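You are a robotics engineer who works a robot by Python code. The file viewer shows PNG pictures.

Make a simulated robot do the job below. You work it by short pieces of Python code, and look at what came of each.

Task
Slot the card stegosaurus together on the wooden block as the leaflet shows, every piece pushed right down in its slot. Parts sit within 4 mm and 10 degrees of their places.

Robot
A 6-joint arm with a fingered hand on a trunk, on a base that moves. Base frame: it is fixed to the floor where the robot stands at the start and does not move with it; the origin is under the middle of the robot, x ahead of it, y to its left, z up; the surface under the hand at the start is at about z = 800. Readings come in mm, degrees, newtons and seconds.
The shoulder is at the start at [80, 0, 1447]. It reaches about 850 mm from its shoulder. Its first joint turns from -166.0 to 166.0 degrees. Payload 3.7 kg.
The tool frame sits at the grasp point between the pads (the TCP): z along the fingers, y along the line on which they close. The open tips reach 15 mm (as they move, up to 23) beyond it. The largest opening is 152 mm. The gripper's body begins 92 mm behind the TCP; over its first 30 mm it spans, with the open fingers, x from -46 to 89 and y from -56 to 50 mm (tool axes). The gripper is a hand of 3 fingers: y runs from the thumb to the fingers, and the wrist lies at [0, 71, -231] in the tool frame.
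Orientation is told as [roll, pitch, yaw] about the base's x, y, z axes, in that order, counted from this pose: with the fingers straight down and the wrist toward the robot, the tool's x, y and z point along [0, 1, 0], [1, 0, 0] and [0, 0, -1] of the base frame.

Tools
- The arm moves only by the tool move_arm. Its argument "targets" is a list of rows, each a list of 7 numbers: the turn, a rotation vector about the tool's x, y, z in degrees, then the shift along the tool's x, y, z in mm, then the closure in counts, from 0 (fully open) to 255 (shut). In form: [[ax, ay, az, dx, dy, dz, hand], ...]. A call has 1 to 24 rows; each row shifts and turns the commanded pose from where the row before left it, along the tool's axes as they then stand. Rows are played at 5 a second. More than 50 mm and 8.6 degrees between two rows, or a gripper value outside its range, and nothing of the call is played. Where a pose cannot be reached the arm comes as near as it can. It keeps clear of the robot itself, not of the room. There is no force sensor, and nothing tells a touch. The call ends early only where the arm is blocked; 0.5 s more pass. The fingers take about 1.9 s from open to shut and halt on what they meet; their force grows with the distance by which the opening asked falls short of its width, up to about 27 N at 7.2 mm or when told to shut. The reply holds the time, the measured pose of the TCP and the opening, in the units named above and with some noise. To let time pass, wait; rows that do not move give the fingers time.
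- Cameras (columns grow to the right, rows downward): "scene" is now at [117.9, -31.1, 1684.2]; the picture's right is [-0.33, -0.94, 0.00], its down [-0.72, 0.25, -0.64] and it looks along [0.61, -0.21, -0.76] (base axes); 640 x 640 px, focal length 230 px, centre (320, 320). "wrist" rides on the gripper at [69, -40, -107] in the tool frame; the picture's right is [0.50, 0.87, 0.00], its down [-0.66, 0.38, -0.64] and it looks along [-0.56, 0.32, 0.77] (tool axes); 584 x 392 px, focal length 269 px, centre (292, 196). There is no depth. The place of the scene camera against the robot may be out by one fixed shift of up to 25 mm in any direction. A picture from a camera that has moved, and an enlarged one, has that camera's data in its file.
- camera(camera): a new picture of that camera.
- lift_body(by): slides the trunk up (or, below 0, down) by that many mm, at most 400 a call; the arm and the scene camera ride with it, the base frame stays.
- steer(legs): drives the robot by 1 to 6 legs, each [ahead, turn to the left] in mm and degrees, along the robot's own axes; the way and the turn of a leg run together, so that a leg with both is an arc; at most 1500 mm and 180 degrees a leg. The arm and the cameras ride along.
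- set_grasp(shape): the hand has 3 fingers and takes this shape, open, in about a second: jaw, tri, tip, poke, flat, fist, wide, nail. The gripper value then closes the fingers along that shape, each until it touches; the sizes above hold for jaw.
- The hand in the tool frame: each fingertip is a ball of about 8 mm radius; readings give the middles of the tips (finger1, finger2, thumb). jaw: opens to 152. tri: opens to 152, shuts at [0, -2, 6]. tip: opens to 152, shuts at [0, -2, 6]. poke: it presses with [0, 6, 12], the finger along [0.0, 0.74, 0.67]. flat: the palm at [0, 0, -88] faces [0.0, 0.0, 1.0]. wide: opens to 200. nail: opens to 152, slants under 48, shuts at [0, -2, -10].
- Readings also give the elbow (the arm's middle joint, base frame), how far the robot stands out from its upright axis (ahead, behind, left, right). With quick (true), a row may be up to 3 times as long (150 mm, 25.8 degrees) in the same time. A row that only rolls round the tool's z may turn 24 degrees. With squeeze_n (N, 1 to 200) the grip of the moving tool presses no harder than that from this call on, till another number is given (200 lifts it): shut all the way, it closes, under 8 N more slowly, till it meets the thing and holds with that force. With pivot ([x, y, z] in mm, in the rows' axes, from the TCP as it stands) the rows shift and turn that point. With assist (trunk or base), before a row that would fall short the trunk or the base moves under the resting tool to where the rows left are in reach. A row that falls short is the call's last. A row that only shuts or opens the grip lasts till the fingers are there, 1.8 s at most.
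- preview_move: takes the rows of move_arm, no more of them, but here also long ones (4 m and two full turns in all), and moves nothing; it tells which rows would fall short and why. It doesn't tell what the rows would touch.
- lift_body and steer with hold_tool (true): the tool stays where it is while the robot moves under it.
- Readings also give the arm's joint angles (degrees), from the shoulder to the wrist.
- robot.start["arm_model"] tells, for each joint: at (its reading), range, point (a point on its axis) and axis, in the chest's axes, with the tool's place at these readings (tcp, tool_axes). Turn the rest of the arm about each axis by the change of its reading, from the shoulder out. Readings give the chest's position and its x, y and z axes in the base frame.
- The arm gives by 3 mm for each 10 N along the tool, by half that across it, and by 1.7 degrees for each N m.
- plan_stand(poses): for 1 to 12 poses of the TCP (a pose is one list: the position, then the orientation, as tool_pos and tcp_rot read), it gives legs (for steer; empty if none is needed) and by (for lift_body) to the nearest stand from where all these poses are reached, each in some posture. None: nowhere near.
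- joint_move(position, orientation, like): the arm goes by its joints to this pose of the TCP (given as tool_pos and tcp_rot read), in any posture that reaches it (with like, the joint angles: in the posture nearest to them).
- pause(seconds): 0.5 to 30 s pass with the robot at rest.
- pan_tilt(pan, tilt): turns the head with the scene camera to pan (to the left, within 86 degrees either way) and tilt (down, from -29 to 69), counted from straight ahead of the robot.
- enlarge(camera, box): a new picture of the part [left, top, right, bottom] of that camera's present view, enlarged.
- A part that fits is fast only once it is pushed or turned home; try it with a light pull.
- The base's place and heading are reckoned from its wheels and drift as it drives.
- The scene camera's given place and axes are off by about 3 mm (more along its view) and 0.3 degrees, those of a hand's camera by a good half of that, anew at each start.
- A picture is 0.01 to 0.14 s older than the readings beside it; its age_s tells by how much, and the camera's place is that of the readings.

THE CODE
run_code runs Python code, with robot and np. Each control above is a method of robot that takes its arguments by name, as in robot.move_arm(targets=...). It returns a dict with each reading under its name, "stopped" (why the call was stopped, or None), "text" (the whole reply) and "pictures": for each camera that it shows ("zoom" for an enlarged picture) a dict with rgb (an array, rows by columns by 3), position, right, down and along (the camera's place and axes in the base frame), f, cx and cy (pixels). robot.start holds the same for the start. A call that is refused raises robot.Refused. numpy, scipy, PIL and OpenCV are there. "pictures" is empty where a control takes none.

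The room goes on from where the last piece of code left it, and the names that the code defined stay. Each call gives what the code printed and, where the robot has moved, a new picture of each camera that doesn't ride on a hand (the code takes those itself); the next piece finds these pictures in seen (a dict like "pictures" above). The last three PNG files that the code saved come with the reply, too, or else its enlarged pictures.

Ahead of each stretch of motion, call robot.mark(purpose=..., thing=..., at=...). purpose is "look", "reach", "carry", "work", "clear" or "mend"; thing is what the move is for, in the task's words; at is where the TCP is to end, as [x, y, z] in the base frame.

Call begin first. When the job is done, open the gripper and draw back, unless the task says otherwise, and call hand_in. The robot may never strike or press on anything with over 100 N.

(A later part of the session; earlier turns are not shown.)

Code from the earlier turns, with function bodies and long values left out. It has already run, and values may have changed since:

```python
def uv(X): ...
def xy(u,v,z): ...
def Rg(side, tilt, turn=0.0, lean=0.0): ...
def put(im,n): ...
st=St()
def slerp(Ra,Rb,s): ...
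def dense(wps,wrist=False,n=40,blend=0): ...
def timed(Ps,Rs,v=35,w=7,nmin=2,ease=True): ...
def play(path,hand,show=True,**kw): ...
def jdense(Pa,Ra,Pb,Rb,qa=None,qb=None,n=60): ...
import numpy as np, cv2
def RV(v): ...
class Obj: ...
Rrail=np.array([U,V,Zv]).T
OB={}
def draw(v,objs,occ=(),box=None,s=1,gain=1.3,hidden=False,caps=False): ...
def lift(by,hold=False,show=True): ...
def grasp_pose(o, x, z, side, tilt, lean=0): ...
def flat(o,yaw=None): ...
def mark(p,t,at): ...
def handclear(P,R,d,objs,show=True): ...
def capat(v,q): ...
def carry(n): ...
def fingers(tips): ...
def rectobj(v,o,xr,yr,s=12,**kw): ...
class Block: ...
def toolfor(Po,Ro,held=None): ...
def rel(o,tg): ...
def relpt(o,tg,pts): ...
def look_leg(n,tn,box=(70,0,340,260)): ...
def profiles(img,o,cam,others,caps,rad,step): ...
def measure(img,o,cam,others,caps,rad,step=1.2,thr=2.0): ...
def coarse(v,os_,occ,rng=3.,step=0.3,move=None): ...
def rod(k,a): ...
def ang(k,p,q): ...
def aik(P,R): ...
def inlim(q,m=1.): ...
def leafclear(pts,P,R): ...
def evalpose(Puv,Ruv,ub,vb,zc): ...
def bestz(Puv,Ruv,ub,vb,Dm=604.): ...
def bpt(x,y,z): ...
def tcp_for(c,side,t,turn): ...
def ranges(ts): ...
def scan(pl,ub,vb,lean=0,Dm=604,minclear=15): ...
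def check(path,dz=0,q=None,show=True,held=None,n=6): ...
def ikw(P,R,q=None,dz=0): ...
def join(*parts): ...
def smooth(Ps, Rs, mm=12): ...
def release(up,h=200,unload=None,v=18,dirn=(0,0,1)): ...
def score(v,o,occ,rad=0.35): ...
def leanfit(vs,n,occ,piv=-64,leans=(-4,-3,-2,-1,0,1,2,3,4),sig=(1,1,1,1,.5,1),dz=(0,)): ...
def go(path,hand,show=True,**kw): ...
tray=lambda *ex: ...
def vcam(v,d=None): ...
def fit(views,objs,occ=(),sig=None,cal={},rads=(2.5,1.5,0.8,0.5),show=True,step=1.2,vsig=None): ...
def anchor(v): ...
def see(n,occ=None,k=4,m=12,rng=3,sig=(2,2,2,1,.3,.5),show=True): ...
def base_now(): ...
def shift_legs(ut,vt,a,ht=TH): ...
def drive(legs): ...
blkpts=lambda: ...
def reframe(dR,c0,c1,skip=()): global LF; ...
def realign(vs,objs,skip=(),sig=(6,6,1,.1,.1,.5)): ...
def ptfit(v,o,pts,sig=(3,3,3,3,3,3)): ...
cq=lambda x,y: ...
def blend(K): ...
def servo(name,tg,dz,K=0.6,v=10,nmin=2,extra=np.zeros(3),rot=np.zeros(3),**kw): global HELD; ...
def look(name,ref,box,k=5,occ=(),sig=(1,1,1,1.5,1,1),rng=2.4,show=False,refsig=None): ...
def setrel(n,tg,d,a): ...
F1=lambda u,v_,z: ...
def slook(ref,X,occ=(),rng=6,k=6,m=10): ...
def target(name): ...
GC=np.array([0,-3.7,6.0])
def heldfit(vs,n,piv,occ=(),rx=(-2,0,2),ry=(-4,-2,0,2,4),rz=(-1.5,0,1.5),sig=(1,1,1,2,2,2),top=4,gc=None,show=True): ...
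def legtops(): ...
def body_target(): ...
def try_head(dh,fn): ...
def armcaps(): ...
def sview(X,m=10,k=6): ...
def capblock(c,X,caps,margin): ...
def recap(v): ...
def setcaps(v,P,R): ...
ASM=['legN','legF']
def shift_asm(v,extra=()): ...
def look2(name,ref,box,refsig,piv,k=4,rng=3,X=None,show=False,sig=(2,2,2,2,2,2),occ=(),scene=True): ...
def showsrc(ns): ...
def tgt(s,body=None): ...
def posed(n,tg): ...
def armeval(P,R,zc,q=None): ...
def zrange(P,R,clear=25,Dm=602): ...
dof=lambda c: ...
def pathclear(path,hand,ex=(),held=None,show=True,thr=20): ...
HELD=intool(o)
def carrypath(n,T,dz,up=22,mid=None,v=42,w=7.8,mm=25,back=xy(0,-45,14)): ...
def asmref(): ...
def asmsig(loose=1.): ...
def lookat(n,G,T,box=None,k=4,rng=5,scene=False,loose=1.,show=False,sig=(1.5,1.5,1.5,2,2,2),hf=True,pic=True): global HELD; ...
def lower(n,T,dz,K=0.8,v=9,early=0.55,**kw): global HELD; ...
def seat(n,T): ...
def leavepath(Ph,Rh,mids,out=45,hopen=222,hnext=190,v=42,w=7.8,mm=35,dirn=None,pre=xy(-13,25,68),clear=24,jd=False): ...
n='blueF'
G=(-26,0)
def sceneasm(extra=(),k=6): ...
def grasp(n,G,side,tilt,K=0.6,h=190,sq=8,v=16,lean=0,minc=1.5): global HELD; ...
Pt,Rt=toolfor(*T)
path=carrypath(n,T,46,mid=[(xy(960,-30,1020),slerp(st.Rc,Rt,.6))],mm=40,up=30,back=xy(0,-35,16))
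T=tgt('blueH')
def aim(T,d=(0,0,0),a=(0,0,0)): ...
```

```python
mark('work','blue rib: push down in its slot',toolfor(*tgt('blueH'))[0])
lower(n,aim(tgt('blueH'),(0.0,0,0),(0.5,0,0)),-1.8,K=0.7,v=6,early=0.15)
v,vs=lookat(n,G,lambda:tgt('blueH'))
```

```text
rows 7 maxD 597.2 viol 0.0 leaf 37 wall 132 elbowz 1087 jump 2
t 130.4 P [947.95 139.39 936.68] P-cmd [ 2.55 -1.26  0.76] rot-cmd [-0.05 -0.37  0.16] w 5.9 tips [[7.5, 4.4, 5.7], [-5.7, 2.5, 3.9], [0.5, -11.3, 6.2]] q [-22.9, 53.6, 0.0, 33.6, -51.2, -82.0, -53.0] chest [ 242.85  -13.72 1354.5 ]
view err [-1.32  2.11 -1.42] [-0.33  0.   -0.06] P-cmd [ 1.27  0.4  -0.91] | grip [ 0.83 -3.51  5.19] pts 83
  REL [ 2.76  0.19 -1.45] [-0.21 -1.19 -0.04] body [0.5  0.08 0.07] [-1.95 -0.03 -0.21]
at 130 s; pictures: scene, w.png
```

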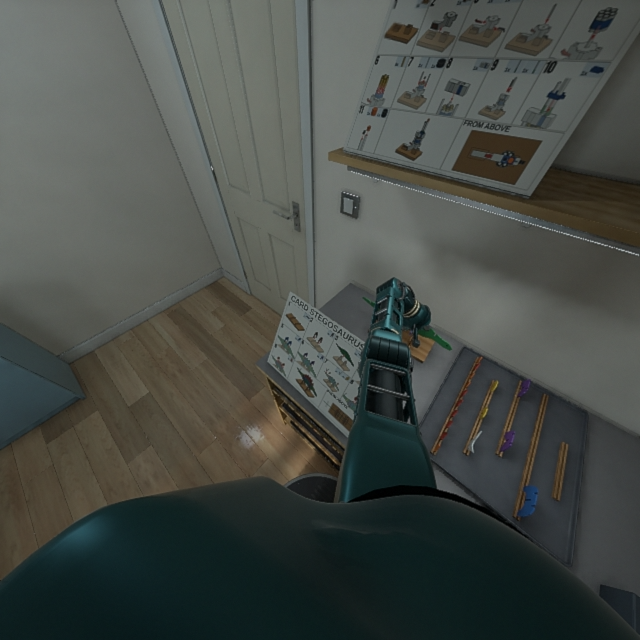

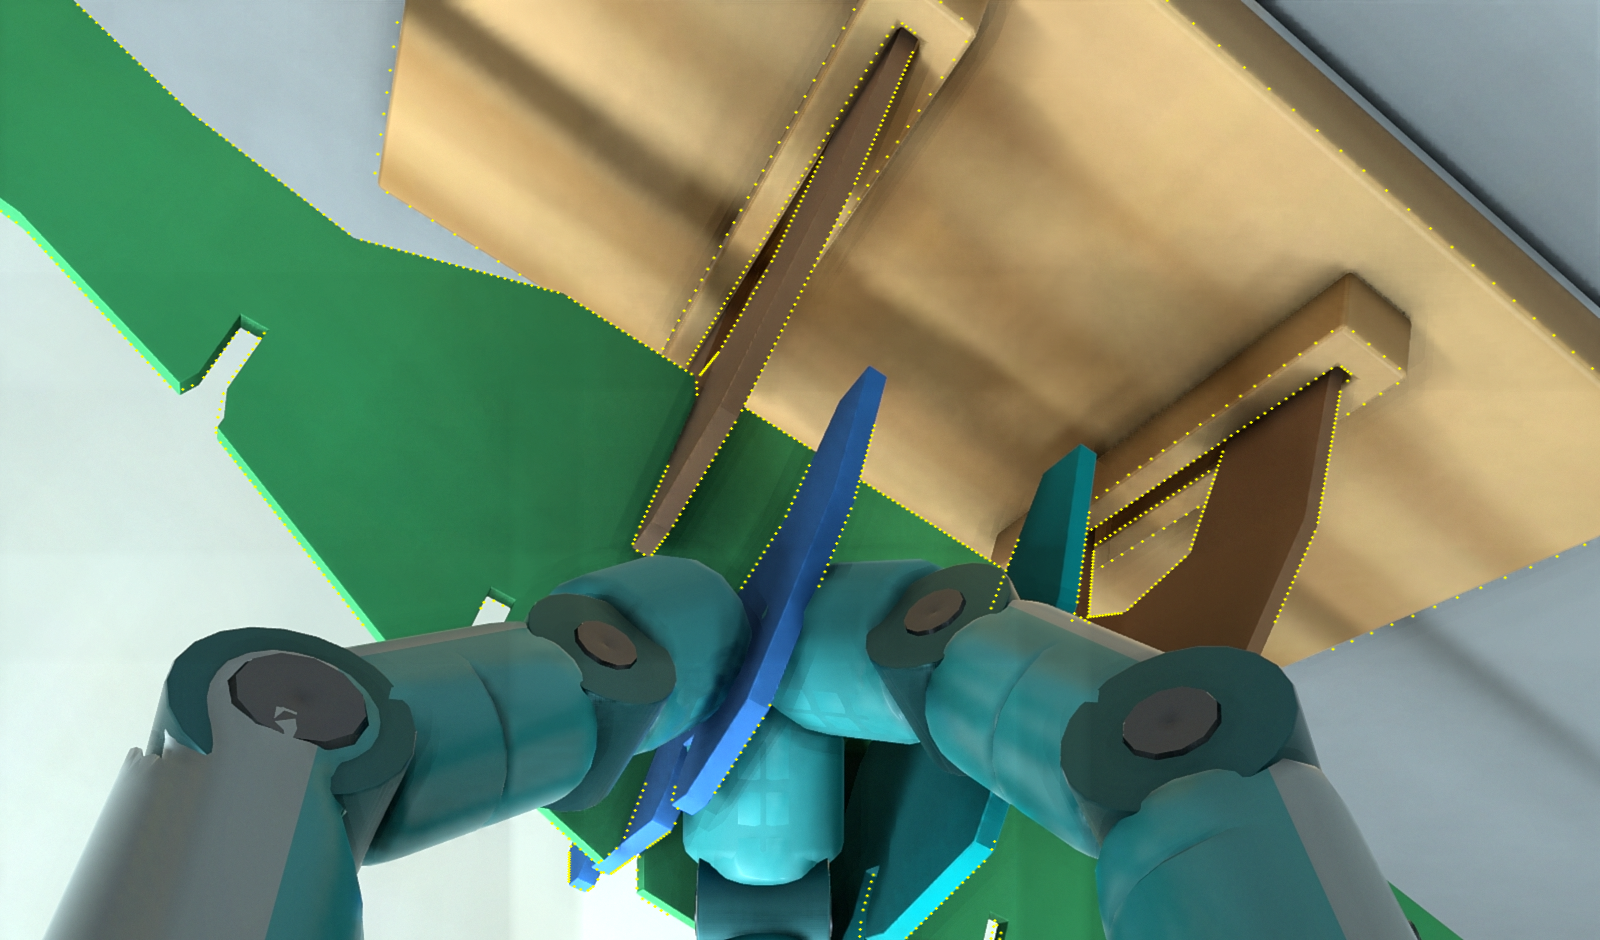

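```python
OB['body'].R=target('body')[1]@RV([0,0,-0.15]);seat('teal',tgt('teal'));seat(n,tgt('blueH'))
n='blueN';G=(-26.5,0);SIDE,TILT=-1,25
Pg,Rg_=grasp_pose(flat(OB[n]),*G,SIDE,TILT);Ph=Pg+xy(-12,0,42)
T=tgt('blueT');R2=T[1]@Rrail.T@Rg(SIDE,TILT);P2=T[0]+T[1]@[G[0],0,G[1]]-R2@GC
print(zrange(Pg,Rg_),zrange(Ph,Rg_),zrange(P2,R2),zrange(P2+[0,0,46],R2))
print(handclear(Pg,Rg_,dof(190),OB),handclear(P2,R2,10,OB),handclear(P2,R2,dof(226),OB))
for zc in (1355,1370,1390,1410):
    for P_,R_ in ((Pg,Rg_),(Ph,Rg_),(P2,R2)):
        e=armeval(P_,R_,zc);print(zc,e and (np.round(e[:4]),e[4].round()))
```

```text
(1360, 1440, 317, [39.0, -95.0, 18.0]) (1410, 1475, 325, [38.0, -100.0, 20.0]) (1355, 1410, 71, [43.0, -57.0, 75.0]) (1335, 1455, 116, [43.0, -57.0, 76.0])
{'blueN': (7.9, 0)} {'teal': (4.2, 9), 'body': (4.2, 11)} {'body': (0.3, 9), 'teal': (1.7, 9)}
1355 (array([551.,   1., 270., 994.]), array([  58.,   30.,    0.,   64.,   43., -114.,   35.]))
1355 (array([524.,  -7., 271., 991.]), array([  59.,   29.,    0.,   75.,   47., -122.,   42.]))
1355 (array([ 579.,   46.,   25., 1067.]), array([-13.,  48.,   0.,  49.,  38., -69.,  87.]))
1370 (array([ 559.,    3.,  276., 1010.]), array([  58.,   31.,    0.,   60.,   42., -112.,   32.]))
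1370 (array([ 531.,   -5.,  276., 1005.]), array([  59.,   29.,    0.,   72.,   45., -120.,   39.]))
1370 (array([ 585.,   43.,   36., 1083.]), array([-13.,  48.,   0.,  45.,  38., -66.,  84.]))
1390 (array([ 570.,    7.,  285., 1033.]), array([  58.,   32.,    0.,   54.,   41., -108.,   29.]))
1390 (array([ 541.,   -2.,  283., 1024.]), array([  59.,   29.,    0.,   68.,   44., -117.,   36.]))
1390 (array([ 593.,   37.,   52., 1108.]), array([-13.,  49.,   0.,  39.,  40., -62.,  81.]))
1410 (array([ 582.,   11.,  296., 1058.]), array([  58.,   33.,    0.,   47.,   40., -104.,   25.]))
1410 (array([ 552.,    1.,  291., 1044.]), array([  59.,   29.,    0.,   63.,   42., -114.,   33.]))
1410 (array([ 601.,   28.,   71., 1139.]), array([-13.,  51.,   0.,  30.,  43., -57.,  75.]))
at 130 s; pictures: none, as the robot has not moved
```

```python
DZ=1399-st.chest[2]
for TILT in (26,30,34):
    Pg,Rg_=grasp_pose(flat(OB[n]),*G,SIDE,TILT);R2=T[1]@Rrail.T@Rg(SIDE,TILT);P2=T[0]+T[1]@[G[0],0,G[1]]-R2@GC
    print(TILT,[np.round(armeval(P_,R_,1399)[:3]) for P_,R_ in ((Pg,Rg_),(Pg+[0,0,38],Rg_),(Pg+xy(20,40,70),Rg_),(Pg+xy(40,100,90),Rg_),(P2,R2))],handclear(P2,R2,dof(226),OB))
TILT=30;Pg,Rg_=grasp_pose(flat(OB[n]),*G,SIDE,TILT);Ph=Pg+xy(0,0,38)
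sv=(st.Pc.copy(),st.chest.copy());st.Pc=st.Pc+[0,0,DZ];st.chest=st.chest+[0,0,DZ]
path=timed(*smooth(*join(jdense(st.Pc,st.Rc,Ph+xy(25,25,35),Rg_),dense([(Ph+xy(25,25,35),Rg_),(Ph,Rg_)])),mm=30),v=42,w=7.8)
rep,_=check(path,n=14);pathclear(path,200)
st.Pc,st.chest=sv
```

```text
26 [array([575.,   9., 290.]), array([553.,   2., 286.]), array([518.,  -2., 266.]), array([480.,  -2., 235.]), array([594.,  36.,  55.])] {'body': (0.8, 9), 'teal': (1.8, 9)}
30 [array([573.,  10., 291.]), array([551.,   3., 287.]), array([515.,  -0., 267.]), array([476.,   0., 234.]), array([584.,  43.,  38.])] {'teal': (2.4, 8), 'body': (2.6, 8)}
34 [array([573.,  10., 292.]), array([550.,   4., 288.]), array([513.,   1., 268.]), array([473.,   2., 233.]), array([576.,  49.,  26.])] {'teal': (3.2, 8), 'body': (4.4, 7)}
   u v z  D viol leaf wall elbowz | joints
   [946, 133, 978, 597, 0, 80, 131, 1136, -22, 53, 35, -50, -83, -52]
   [948, 117, 973, 596, 0, 78, 128, 1133, -20, 52, 36, -47, -84, -50]
   [949, 93, 966, 594, 0, 74, 125, 1128, -17, 51, 37, -43, -85, -46]
   [950, 70, 960, 593, 0, 70, 124, 1123, -14, 50, 39, -40, -86, -43]
   [949, 46, 954, 591, 0, 66, 125, 1118, -12, 49, 40, -36, -88, -39]
   [947, 23, 948, 589, 0, 63, 127, 1114, -9, 48, 42, -32, -89, -36]
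   [945, 0, 943, 587, 0, 64, 132, 1109, -6, 47, 43, -29, -90, -32]
   [941, -23, 939, 585, 0, 68, 138, 1104, -3, 46, 45, -25, -91, -29]
   [936, -46, 934, 583, 0, 75, 143, 1100, 0, 45, 46, -21, -92, -25]
   [929, -69, 930, 581, 0, 85, 149, 1095, 3, 44, 48, -17, -94, -22]
   [922, -91, 926, 578, 0, 97, 156, 1090, 6, 43, 49, -14, -95, -18]
   [913, -113, 923, 576, 0, 110, 165, 1086, 9, 42, 51, -10, -96, -15]
   [903, -134, 920, 573, 0, 124, 175, 1081, 12, 41, 52, -6, -97, -11]
   [892, -154, 917, 571, 0, 139, 186, 1077, 16, 40, 54, -2, -99, -7]
   [880, -174, 914, 568, 0, 154, 198, 1072, 19, 39, 55, 2, -100, -3]
   [867, -192, 912, 565, 0, 169, 212, 1068, 22, 38, 57, 6, -101, 0]
   [853, -210, 911, 561, 0, 184, 222, 1063, 25, 37, 59, 11, -103, 4]
   [837, -227, 910, 558, 0, 197, 232, 1059, 29, 36, 60, 15, -104, 8]
   [821, -242, 910, 554, 0, 210, 243, 1054, 32, 35, 62, 19, -105, 12]
   [803, -256, 910, 550, 0, 222, 256, 1050, 36, 34, 64, 24, -107, 17]
   [785, -269, 911, 546, 0, 233, 270, 1045, 39, 32, 66, 28, -108, 21]
   [765, -281, 913, 542, 0, 245, 287, 1041, 43, 31, 68, 33, -110, 25]
   [745, -291, 916, 537, 0, 254, 307, 1036, 47, 30, 70, 38, -112, 30]
   [724, -300, 921, 532, 0, 263, 328, 1032, 51, 29, 72, 43, -113, 35]
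   [697, -312, 920, 531, 0, 274, 359, 1028, 56, 27, 72, 48, -114, 38]
   [680, -326, 901, 544, 0, 283, 385, 1029, 59, 28, 67, 46, -113, 33]
   [674, -333, 892, 551, 0, 287, 397, 1031, 60, 29, 64, 45, -112, 30]
   [674, -333, 892, 551, 0, 287, 397, 1031, 60, 29, 64, 45, -112, 30]
  rows 27 maxD 596.9 viol 0.0 leaf 63 wall 124 elbowz 1028 jump 5
  hand {'blueF': (11.3, 1, 0), 'teal': (19.0, 0, 0)} | piece
at 130 s; pictures: none, as the robot has not moved
```

```python
mark('clear','blue rib',st.Pc+[0,0,48]);r=play([(st.Pc+xy(-.7,0,1),st.Rc)],228)
r=lift(1403-st.chest[2])
Ps,Rs=smooth(*join(jdense(st.Pc,st.Rc,Ph+xy(25,25,35),Rg_),dense([(Ph+xy(25,25,35),Rg_),(Ph,Rg_)])),mm=30)
def arch(Ps,h,p=1.):
    s=np.linspace(0,1,len(Ps));return Ps+np.outer(np.sin(np.pi*s**p),h)
path=timed(arch(Ps,[0,0,22],.5),Rs,v=45,w=8.3)
rep,_=check(path,n=5);b,_=pathclear(path,200)
assert rep[:,4].max()==0 and min([c[0] for c in b.values()]+[99])>8
mark('reach','blue rib',Pg);r=go(path,[228]+[190]*(len(path)-1))
v=see(n,rng=5)
put(draw(v,[OB[n]],tray(),gain=1.5),'w.png');put(np.asarray(st.w['rgb']),'w0.png')
vs=sceneasm();put(np.hstack([draw(vs,[],gain=1.6),draw(vs,list(asmref().values()),gain=1.6)]),'s.png')
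```

```text
t 131.1 P [947.73 137.28 935.78] P-cmd [ 3.03 -3.37 -1.14] rot-cmd [-0.16 -0.2   0.04] w 8.2 tips [[9.6, 5.2, 6.0], [-7.4, 4.8, 4.8], [-0.2, -14.3, 5.8]] q [-22.8, 53.5, 0.0, 34.0, -51.1, -82.2, -53.3] chest [ 243.04  -13.68 1354.5 ]
t 132.6 P [947.42 138.04 985.57] P-cmd [ 2.71 -2.61  0.15] rot-cmd [-0.08 -0.27  0.15] w 17.0 tips [[13.9, 7.4, 6.5], [-13.8, 8.6, 5.6], [0.0, -15.9, 5.8]] q [-22.9, 53.3, 0.0, 34.5, -51.1, -82.5, -53.6] chest [ 242.74  -12.72 1402.3 ]
   u v z  D viol leaf wall elbowz | joints
   [946, 133, 991, 593, 0, 84, 132, 1135, -22, 52, 39, -49, -85, -55]
   [946, 18, 973, 579, 0, 70, 129, 1111, -8, 47, 49, -32, -94, -39]
   [917, -100, 948, 568, 0, 107, 162, 1089, 8, 42, 55, -12, -100, -18]
   [856, -204, 927, 556, 0, 181, 206, 1067, 24, 37, 61, 9, -105, 3]
   [767, -279, 920, 540, 0, 244, 280, 1045, 43, 31, 68, 33, -111, 25]
   [674, -333, 892, 554, 0, 289, 397, 1035, 60, 29, 62, 45, -112, 29]
   [674, -333, 892, 554, 0, 289, 397, 1035, 60, 29, 62, 45, -112, 29]
  rows 26 maxD 592.5 viol 0.0 leaf 70 wall 125 elbowz 1031 jump 6
  hand {} | piece 
t 138.9 P [ 675.85 -338.06  890.66] P-cmd [ 2.19 -5.04 -1.21] rot-cmd [ 0.11 -0.22 -0.08] w 39.6 tips [[23.5, 13.3, 6.2], [-24.5, 14.5, 5.8], [0.1, -28.5, 5.5]] q [60.3, 29.9, 0.0, 60.6, 45.2, -111.1, 28.8] chest [ 242.37  -12.9  1402.3 ]
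blueN [ 704.   -330.28  847.81] rot [-0.32 -0.08  0.14] sd [0.05 0.04 0.2  0.08 0.12 0.06] [(0, 200, 210)]
scene shift at objects [-2.03  3.51  0.94]
at 139 s; pictures: scene, w.png, w0.png, s.png
```

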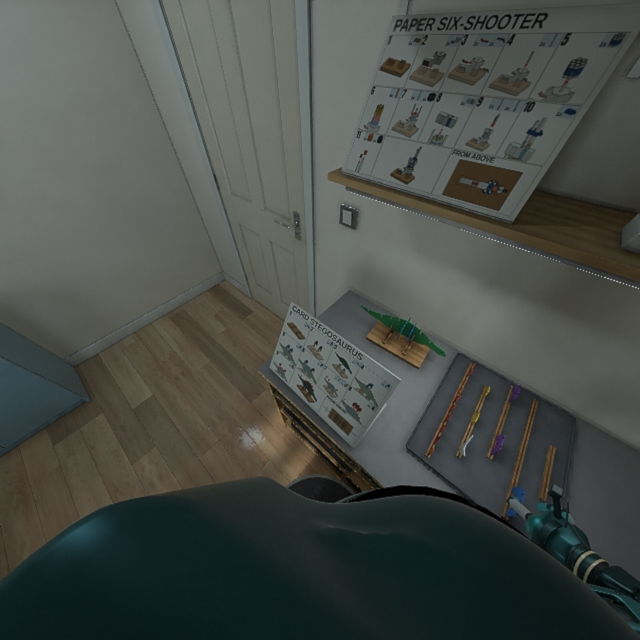

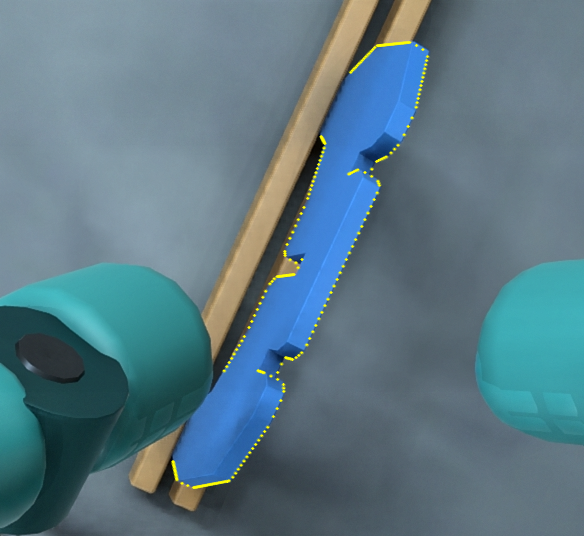

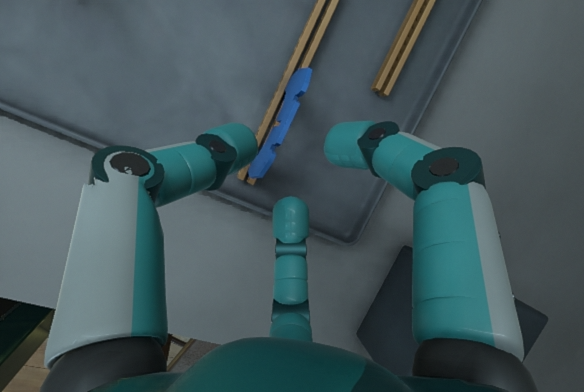

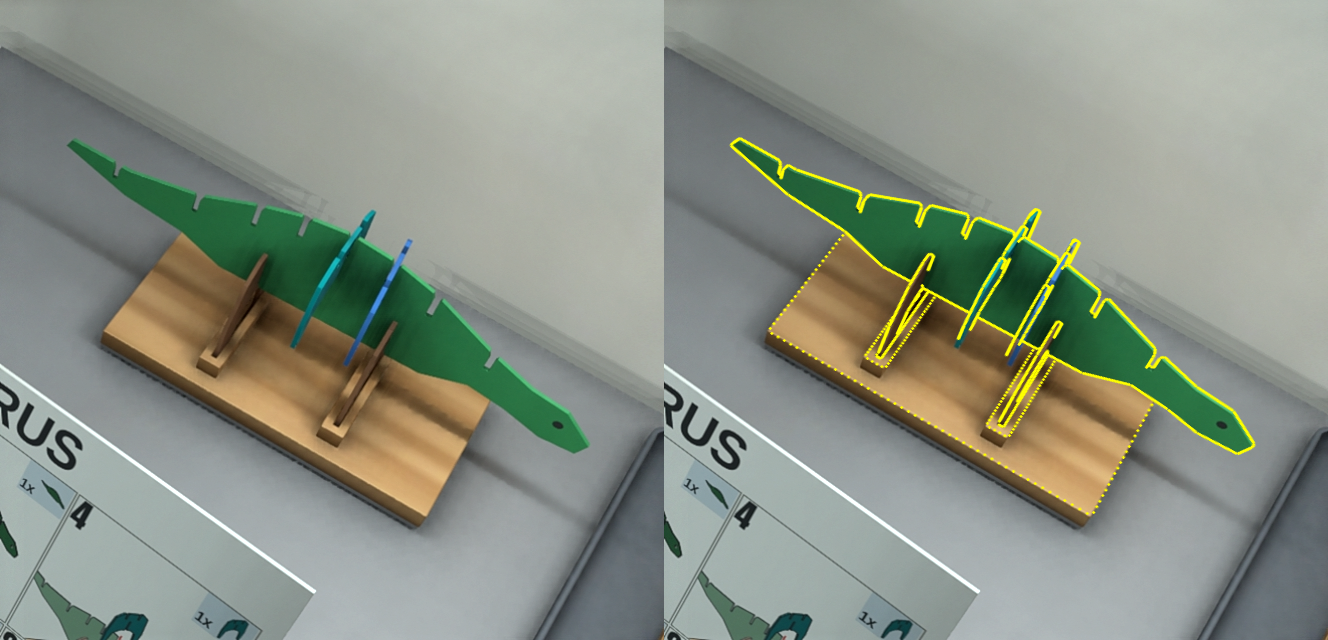

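```python
WHERE={'teal':'teal','blueF':'blueH'}
def asmfit(views,names=None,vsig=None,yaw=3.,show=True):
    ref=asmref();sg=asmsig()
    for k in ref:
        if k in WHERE: sg[k]=[.4,.5,1.,1.2,1.2,yaw]
    fit(views,ref,(),sg,rads=(2.5,1.5,1,.8),vsig=vsig or [[4,4,3,.3,.3,.5] if v['kind']=='scene' else [2,2,2,.25,.25,.35] for v in views],show=False)
    if show:
        print('body',*rel(OB['body'],target('body')))
        for k in WHERE:
            if k in ASM: print(k,*rel(OB[k],tgt(WHERE[k])))
asmfit([vs]);put(cv2.resize(np.hstack([draw(vs,[],gain=1.6)[180:420,230:470],draw(vs,list(asmref().values()),gain=1.6)[180:420,230:470]]),None,fx=3,fy=3,interpolation=cv2.INTER_CUBIC),'s.png')
```

```text
body [ 0.15 -0.48  0.08] [-0.43  0.    0.07]
teal [-0.22  0.33 -0.28] [ 0.03  0.72 -0.68]
blueF [-0.29 -0.23  0.13] [-0.16  0.23  3.51]
at 139 s; pictures: s.png
```

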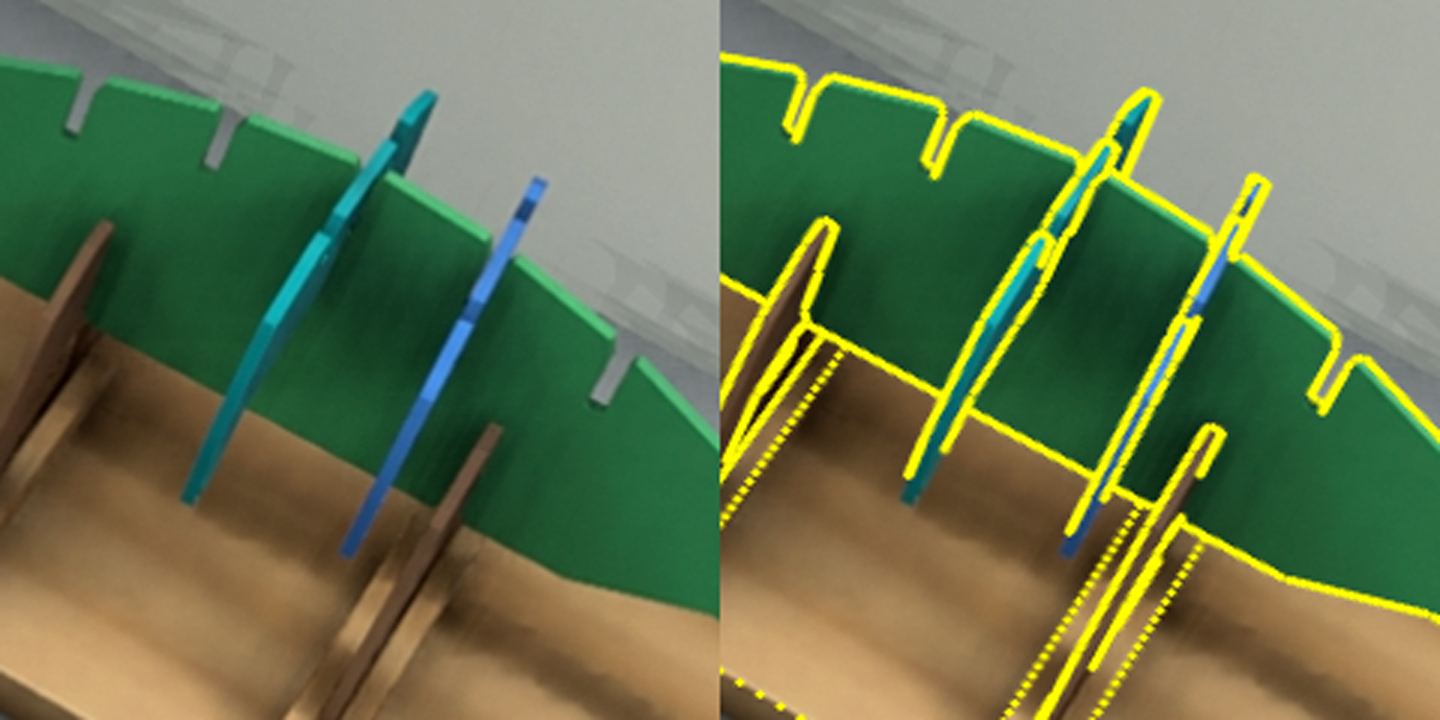

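```python
v=grasp(n,G,SIDE,TILT,K=0.8)
o=OB[n];T=tgt('blueT');Pt,Rt=toolfor(*T)
for m in ((900,-60,1020),(950,-40,1020),(960,-20,1040)):
    path=carrypath(n,T,48,mid=[(xy(800,-230,925),st.Rc),(xy(*m),slerp(st.Rc,Rt,.6))],mm=40,up=18,back=xy(0,-45,45))
    check(path,held=(HELD[0],HELD[1],o.shape),show=m[0]==950);pathclear(path,255,held=n);print([uv(p[0]).round().tolist() for p in path[:4]])
```

```text
rows 3 maxD 573.5 viol 0.0 leaf 289 wall 404 elbowz 1036 jump 4
  hand {'blueN': (8.0, 2, 0)} | piece 
landed [ 0.63 -0.53  2.53]
t 141.6 P [ 675.14 -334.45  855.64] P-cmd [ 2.38 -4.43  1.66] rot-cmd [ 0.02 -0.08 -0.16] w 5.0 tips [[7.8, 5.2, 7.1], [-9.2, 4.2, 7.2], [-0.2, -13.5, 6.0]] q [60.1, 30.8, 0.0, 51.0, 43.2, -104.7, 22.6] chest [ 242.41  -13.1  1402.3 ]
scores [7.55, 7.55, 7.54] grip in tool [-1.11 -3.98  6.65] turned [-0.65  0.06  0.43]
[ 704.02 -330.2   849.33] [-0.97 -0.02  0.57]
  rows 19 maxD 565.2 viol 0.0 leaf 55 wall 100 elbowz 1030 jump 7
  hand {} | piece {'body': (7.2, 18), 'purN': (10.7, 4), 'teal': (10.7, 16)}
[[673.0, -330.0, 867.0], [682.0, -322.0, 891.0], [711.0, -300.0, 905.0], [742.0, -276.0, 912.0]]
   u v z  D viol leaf wall elbowz | joints
   [673, -330, 867, 565, 0, 289, 369, 1036, 60, 29, 57, 44, -108, 25]
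   [744, -274, 913, 538, 0, 257, 298, 1031, 49, 28, 69, 49, -107, 42]
   [830, -193, 944, 534, 0, 212, 213, 1042, 34, 30, 71, 49, -99, 55]
   [900, -103, 989, 537, 0, 165, 142, 1065, 21, 36, 70, 48, -93, 67]
   [948, 1, 1023, 547, 0, 117, 94, 1091, 8, 42, 65, 45, -86, 76]
   [943, 123, 1029, 539, 0, 71, 99, 1087, -5, 41, 69, 40, -80, 86]
   [942, 192, 987, 565, 0, 55, 100, 1091, -13, 43, 57, 38, -67, 85]
   [942, 192, 987, 565, 0, 55, 100, 1091, -13, 43, 57, 38, -67, 85]
  rows 19 maxD 565.1 viol 0.0 leaf 55 wall 94 elbowz 1030 jump 7
  hand {} | piece {'body': (7.2, 18), 'purN': (11.2, 3), 'teal': (11.5, 16)}
[[673.0, -330.0, 867.0], [683.0, -322.0, 891.0], [712.0, -299.0, 906.0], [744.0, -274.0, 913.0]]
  rows 19 maxD 565.0 viol 0.0 leaf 55 wall 86 elbowz 1030 jump 7
  hand {} | piece {'body': (7.2, 18), 'purN': (10.4, 3), 'teal': (12.0, 16)}
[[673.0, -330.0, 868.0], [683.0, -322.0, 892.0], [713.0, -298.0, 906.0], [745.0, -273.0, 913.0]]
at 142 s; pictures: scene, w.png
```

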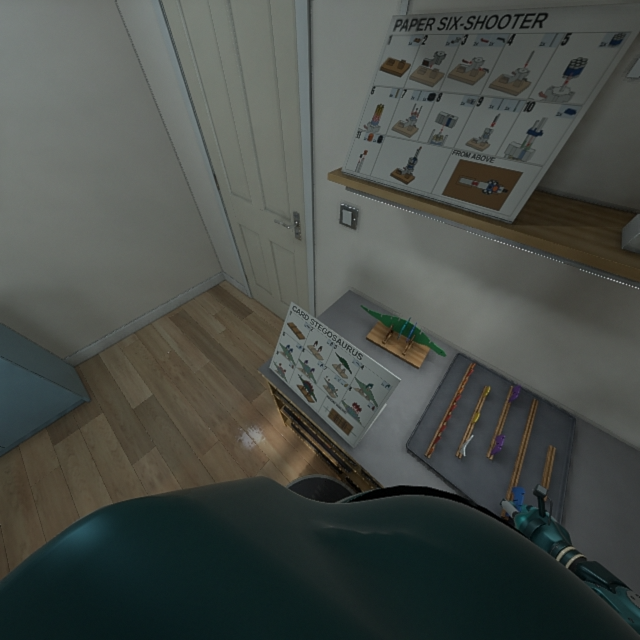

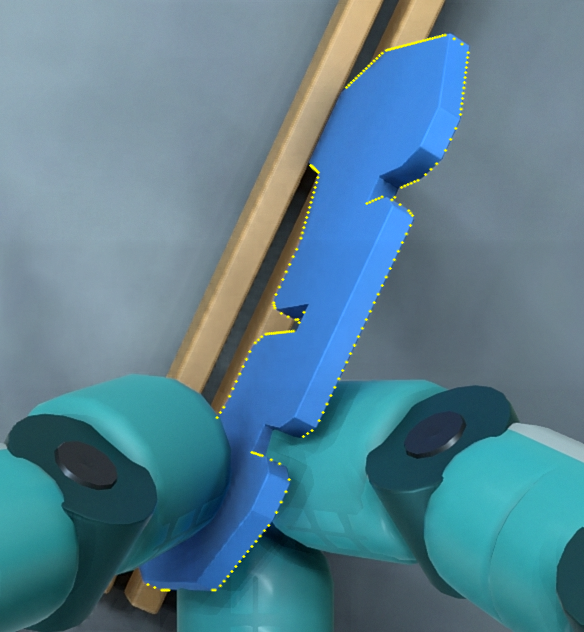

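```python
def densify(path,hand,k=4):
    hs=np.broadcast_to(hand,(len(path),));pp=[(st.Pc,st.Rc)]+list(path);hh=[hs[0]]+list(hs);o_=[];h_=[]
    for (a,ha),(b,hb) in zip(zip(pp[:-1],hh[:-1]),zip(pp[1:],hh[1:])):
        for s in np.arange(1,k+1)/k: o_.append((a[0]*(1-s)+b[0]*s,slerp(a[1],b[1],s)));h_.append(hb)
    return o_,h_
def fullcheck(path,hand,held=None,show=False,ex=(),dz=0):
    rep,_=check(path,show=show,dz=dz,held=(HELD[0],HELD[1],OB[held].shape) if held else None)
    p,h=densify(path,hand);b,bh=pathclear(p,h,held=held,ex=ex);return rep,b,bh
path=carrypath(n,T,48,mid=[(xy(790,-235,945),st.Rc),(xy(945,-40,1030),slerp(st.Rc,Rt,.6))],mm=35,up=22,back=xy(0,-22,52))
fullcheck(path,255,n,show=True);print([uv(p[0]).round().tolist() for p in path[:4]],[uv(p[0]).round().tolist() for p in path[-5:]])
```

```text
u v z  D viol leaf wall elbowz | joints
   [673, -330, 867, 565, 0, 289, 369, 1036, 60, 29, 57, 44, -108, 25]
   [734, -281, 924, 530, 0, 260, 309, 1030, 50, 27, 72, 49, -110, 43]
   [816, -203, 959, 521, 0, 219, 227, 1039, 36, 30, 76, 50, -103, 57]
   [885, -115, 997, 525, 0, 174, 157, 1059, 23, 35, 75, 49, -97, 68]
   [944, -19, 1030, 543, 0, 127, 98, 1091, 11, 42, 67, 45, -89, 76]
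   [943, 99, 1036, 535, 0, 79, 99, 1087, -2, 41, 70, 40, -82, 86]
   [942, 187, 999, 559, 0, 59, 100, 1090, -12, 43, 60, 38, -69, 87]
   [942, 192, 987, 565, 0, 55, 100, 1091, -13, 43, 57, 38, -67, 85]
  rows 20 maxD 565.3 viol 0.0 leaf 55 wall 98 elbowz 1030 jump 8
  hand {} | piece {'body': (7.2, 79), 'teal': (16.8, 73), 'purN': (19.7, 17)}
[[673.0, -330.0, 867.0], [678.0, -325.0, 893.0], [704.0, -304.0, 913.0], [734.0, -281.0, 924.0]] [[943.0, 99.0, 1036.0], [942.0, 139.0, 1038.0], [942.0, 174.0, 1023.0], [942.0, 187.0, 999.0], [942.0, 192.0, 987.0]]
at 142 s; pictures: none, as the robot has not moved
```

```python
mark('carry','blue rib',Pt)
r=go(path,255);carry(n)
def asmsig(loose=1.):
    s={'blk':[.01]*6,'legN':[.2,.4,.05,.5,.05,.05],'legF':[.2,.4,.05,.5,.05,.05],'body':[.6*loose,.4*loose,.05,.6*loose,.05,.2]}
    for k in ASM:
        if k not in s: s[k]=[.5*loose,.6*loose,.1,.7*loose,.7*loose,1*loose]
    return s
v,vs=lookat(n,G,lambda:tgt('blueT'),box=[130,0,480,260],scene=True)
for k in WHERE: print(k,*rel(OB[k],tgt(WHERE[k])))
```

```text
t 146.1 P [943.7  191.02 988.36] P-cmd [ 1.96 -1.31  1.18] rot-cmd [-0.08 -0.25 -0.1 ] w 5.3 tips [[6.3, 3.9, 4.9], [-6.1, 3.5, 4.5], [0.2, -11.2, 5.2]] q [-12.5, 42.9, 0.0, 56.9, 38.0, -66.8, 85.1] chest [ 242.47  -12.88 1402.3 ]
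scene shift at objects [-1.74  3.33  1.13]
view err [-1.61  1.61  0.89] [ 0.23 -0.11 -0.09] P-cmd [0.54 0.82 1.91] | grip [-0.97 -3.76  5.63] pts 164
  REL [ 0.34  0.34 51.03] [ 0.15 -0.59 -0.94] body [-0.03 -0.43  0.1 ] [-0.25 -0.04  0.01]
teal [-0.23 -0.02 -0.29] [-0.2  -0.07 -0.29]
blueF [-0.17 -0.26  0.2 ] [-0.73  0.07  3.68]
at 146 s; pictures: scene, w.png, s.png
```

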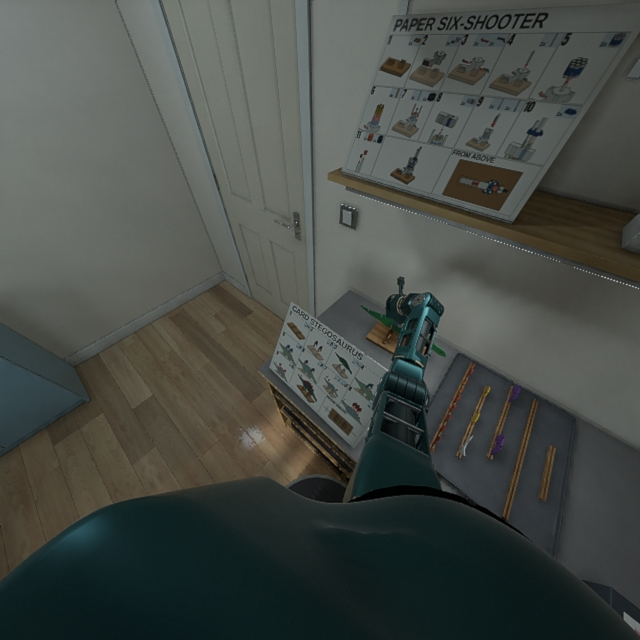

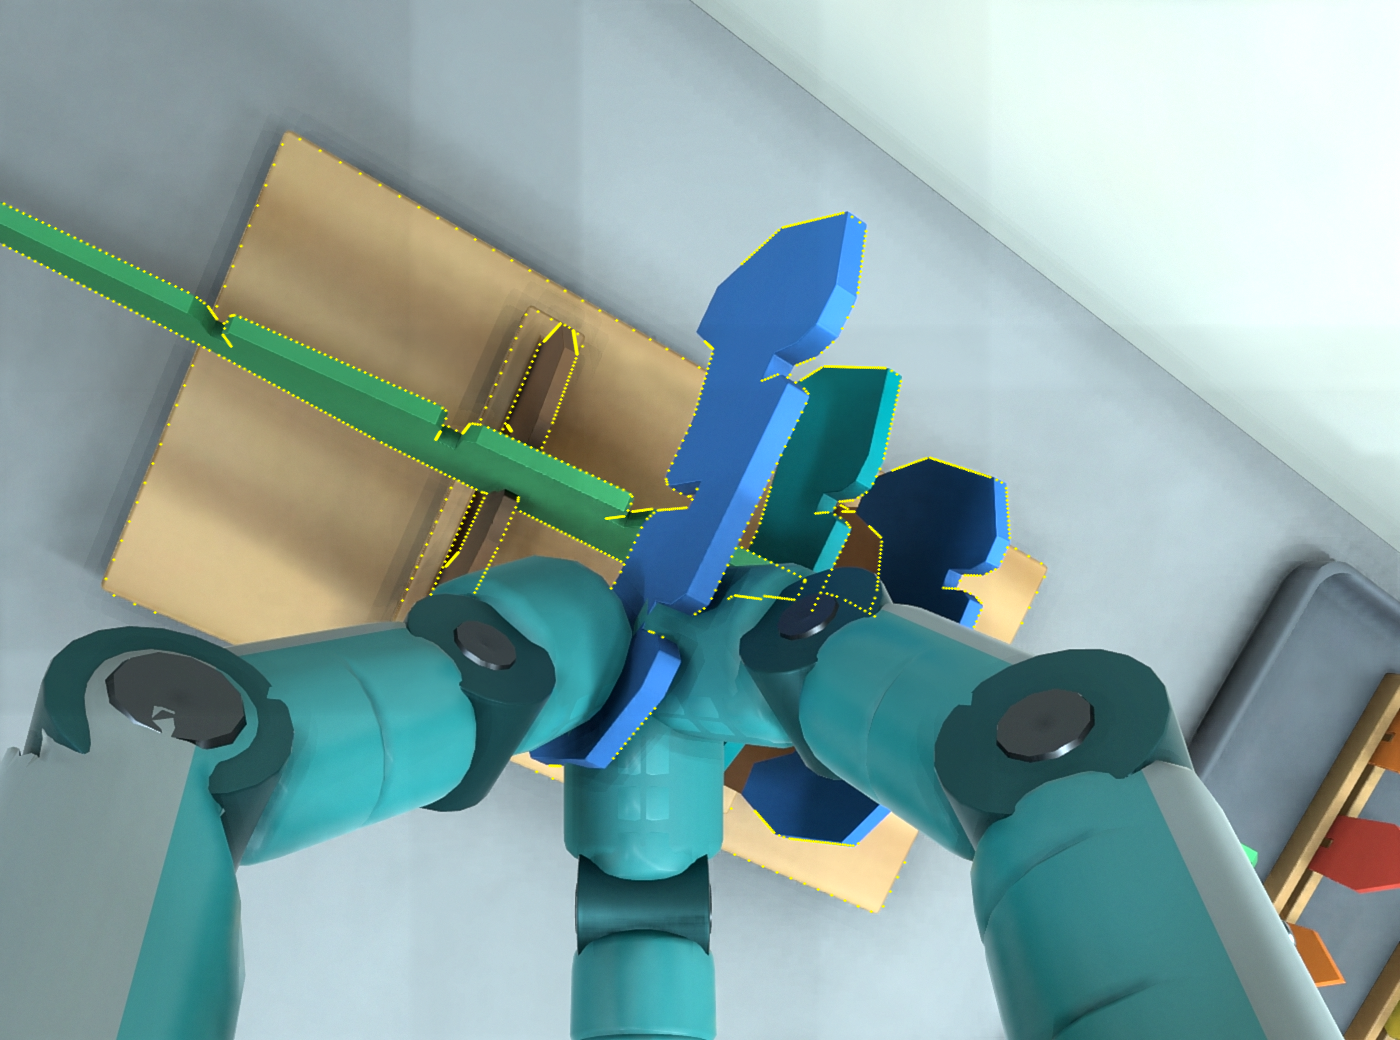

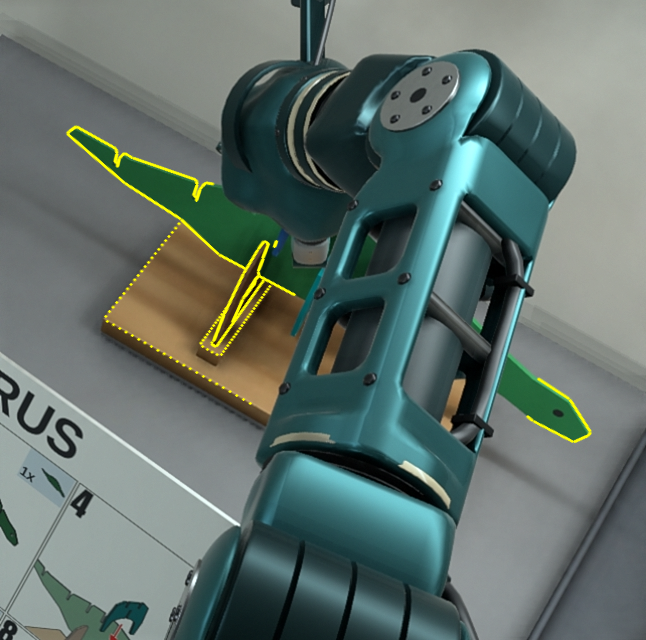

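```python
lower(n,tgt('blueT'),25,K=0.7,early=0.4)
v,vs=lookat(n,G,lambda:tgt('blueT'),box=[130,0,480,260])
```

```text
rows 5 maxD 575.7 viol 0.0 leaf 48 wall 134 elbowz 1090 jump 2
t 147.6 P [943.41 187.19 963.21] P-cmd [ 1.2  -5.18 -0.15] rot-cmd [0.07 0.06 0.14] w 5.3 tips [[6.3, 3.9, 4.9], [-6.1, 3.5, 4.5], [0.2, -11.2, 5.2]] q [-11.9, 43.7, 0.0, 50.0, 40.7, -63.5, 79.8] chest [ 242.35  -12.8  1402.3 ]
view err [-1.17  3.29 -0.75] [-0.   -0.02 -0.03] P-cmd [ 0.05 -1.89 -0.9 ] | grip [-0.98 -3.7   5.67] pts 149
  REL [-0.09 -1.73 23.91] [0.29 0.34 0.24] body [-0.12 -0.47  0.11] [-0.26 -0.04  0.  ]
at 148 s; pictures: scene, w.png
```

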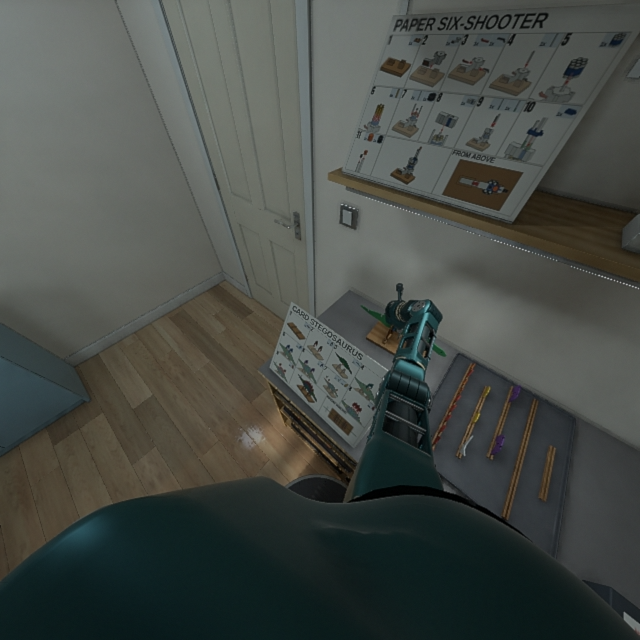

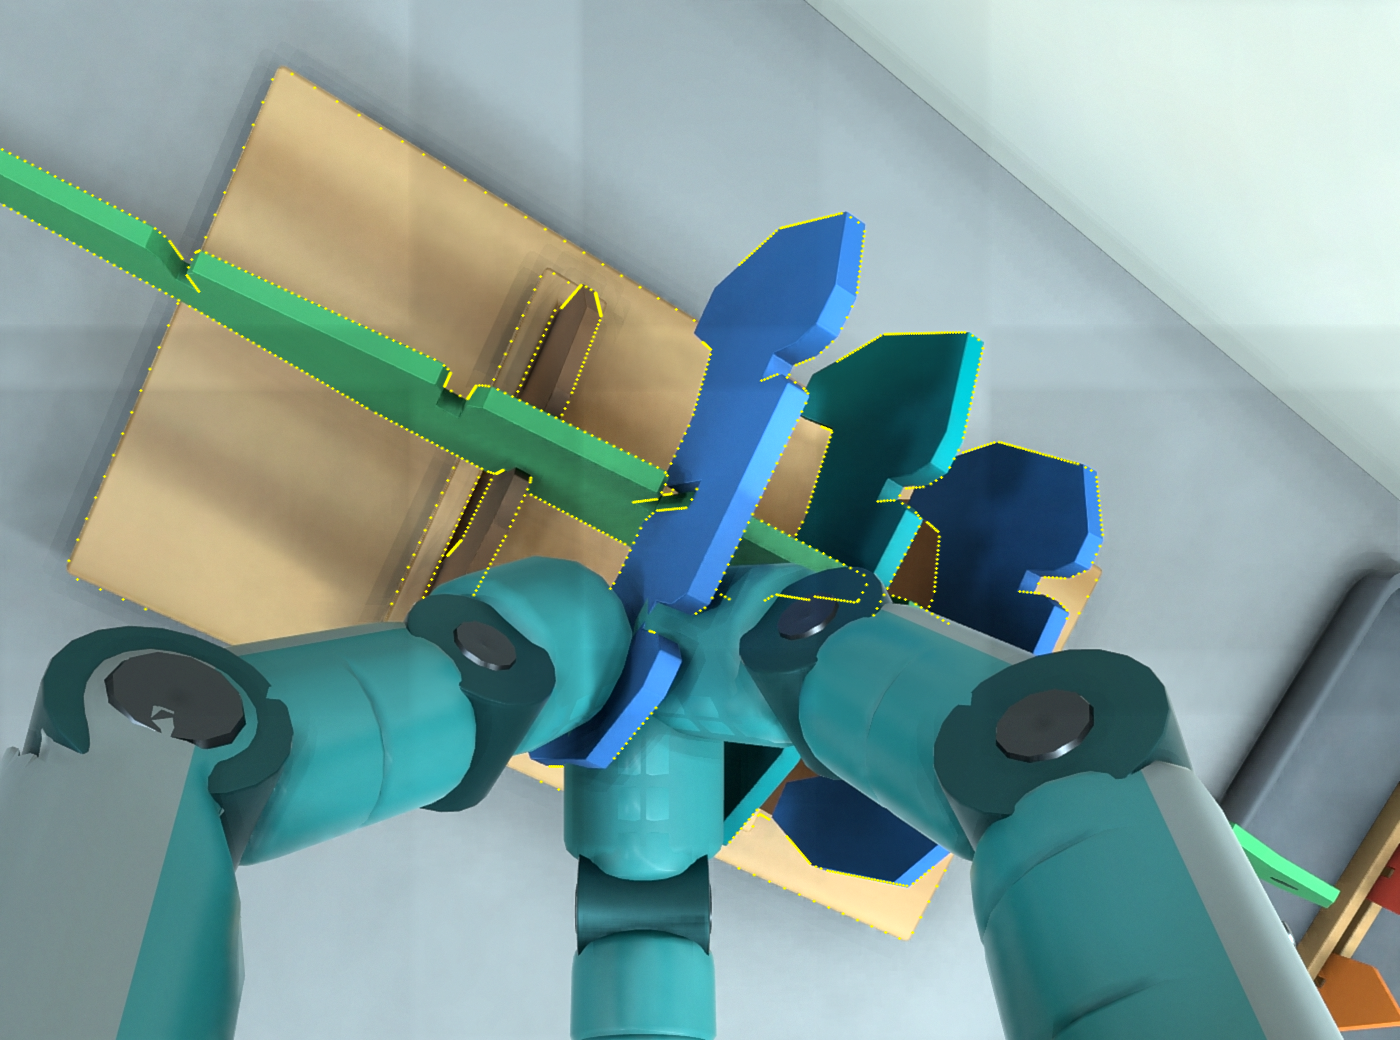

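```python
mark('work','blue rib: push down in its slot',toolfor(*tgt('blueT'))[0])
lower(n,tgt('blueT'),-1.3,K=0.75,v=5.5,early=0.06)
v,vs=lookat(n,G,lambda:tgt('blueT'),box=[130,0,480,260])
```

```text
rows 7 maxD 586.6 viol 0.0 leaf 39 wall 134 elbowz 1092 jump 2
t 149.5 P [944.77 190.67 938.56] P-cmd [ 2.46 -1.71  1.46] rot-cmd [-0.14  0.04  0.47] w 5.8 tips [[6.3, 3.9, 4.9], [-6.1, 3.5, 4.5], [0.2, -11.2, 5.2]] q [-12.2, 45.1, 0.0, 41.8, 42.7, -58.0, 74.7] chest [ 242.26  -13.84 1401.9 ]
view err [-1.88  1.75 -0.81] [ 0.08 -0.13 -0.09] P-cmd [0.8  0.23 0.58] | grip [-1.02 -3.69  5.35] pts 144
  REL [-0.33  0.05 -0.02] [-0.44 -2.31  0.14] body [ 0.08 -0.37  0.1 ] [ 1.06 -0.05 -0.  ]
at 149 s; pictures: scene, w.png
```

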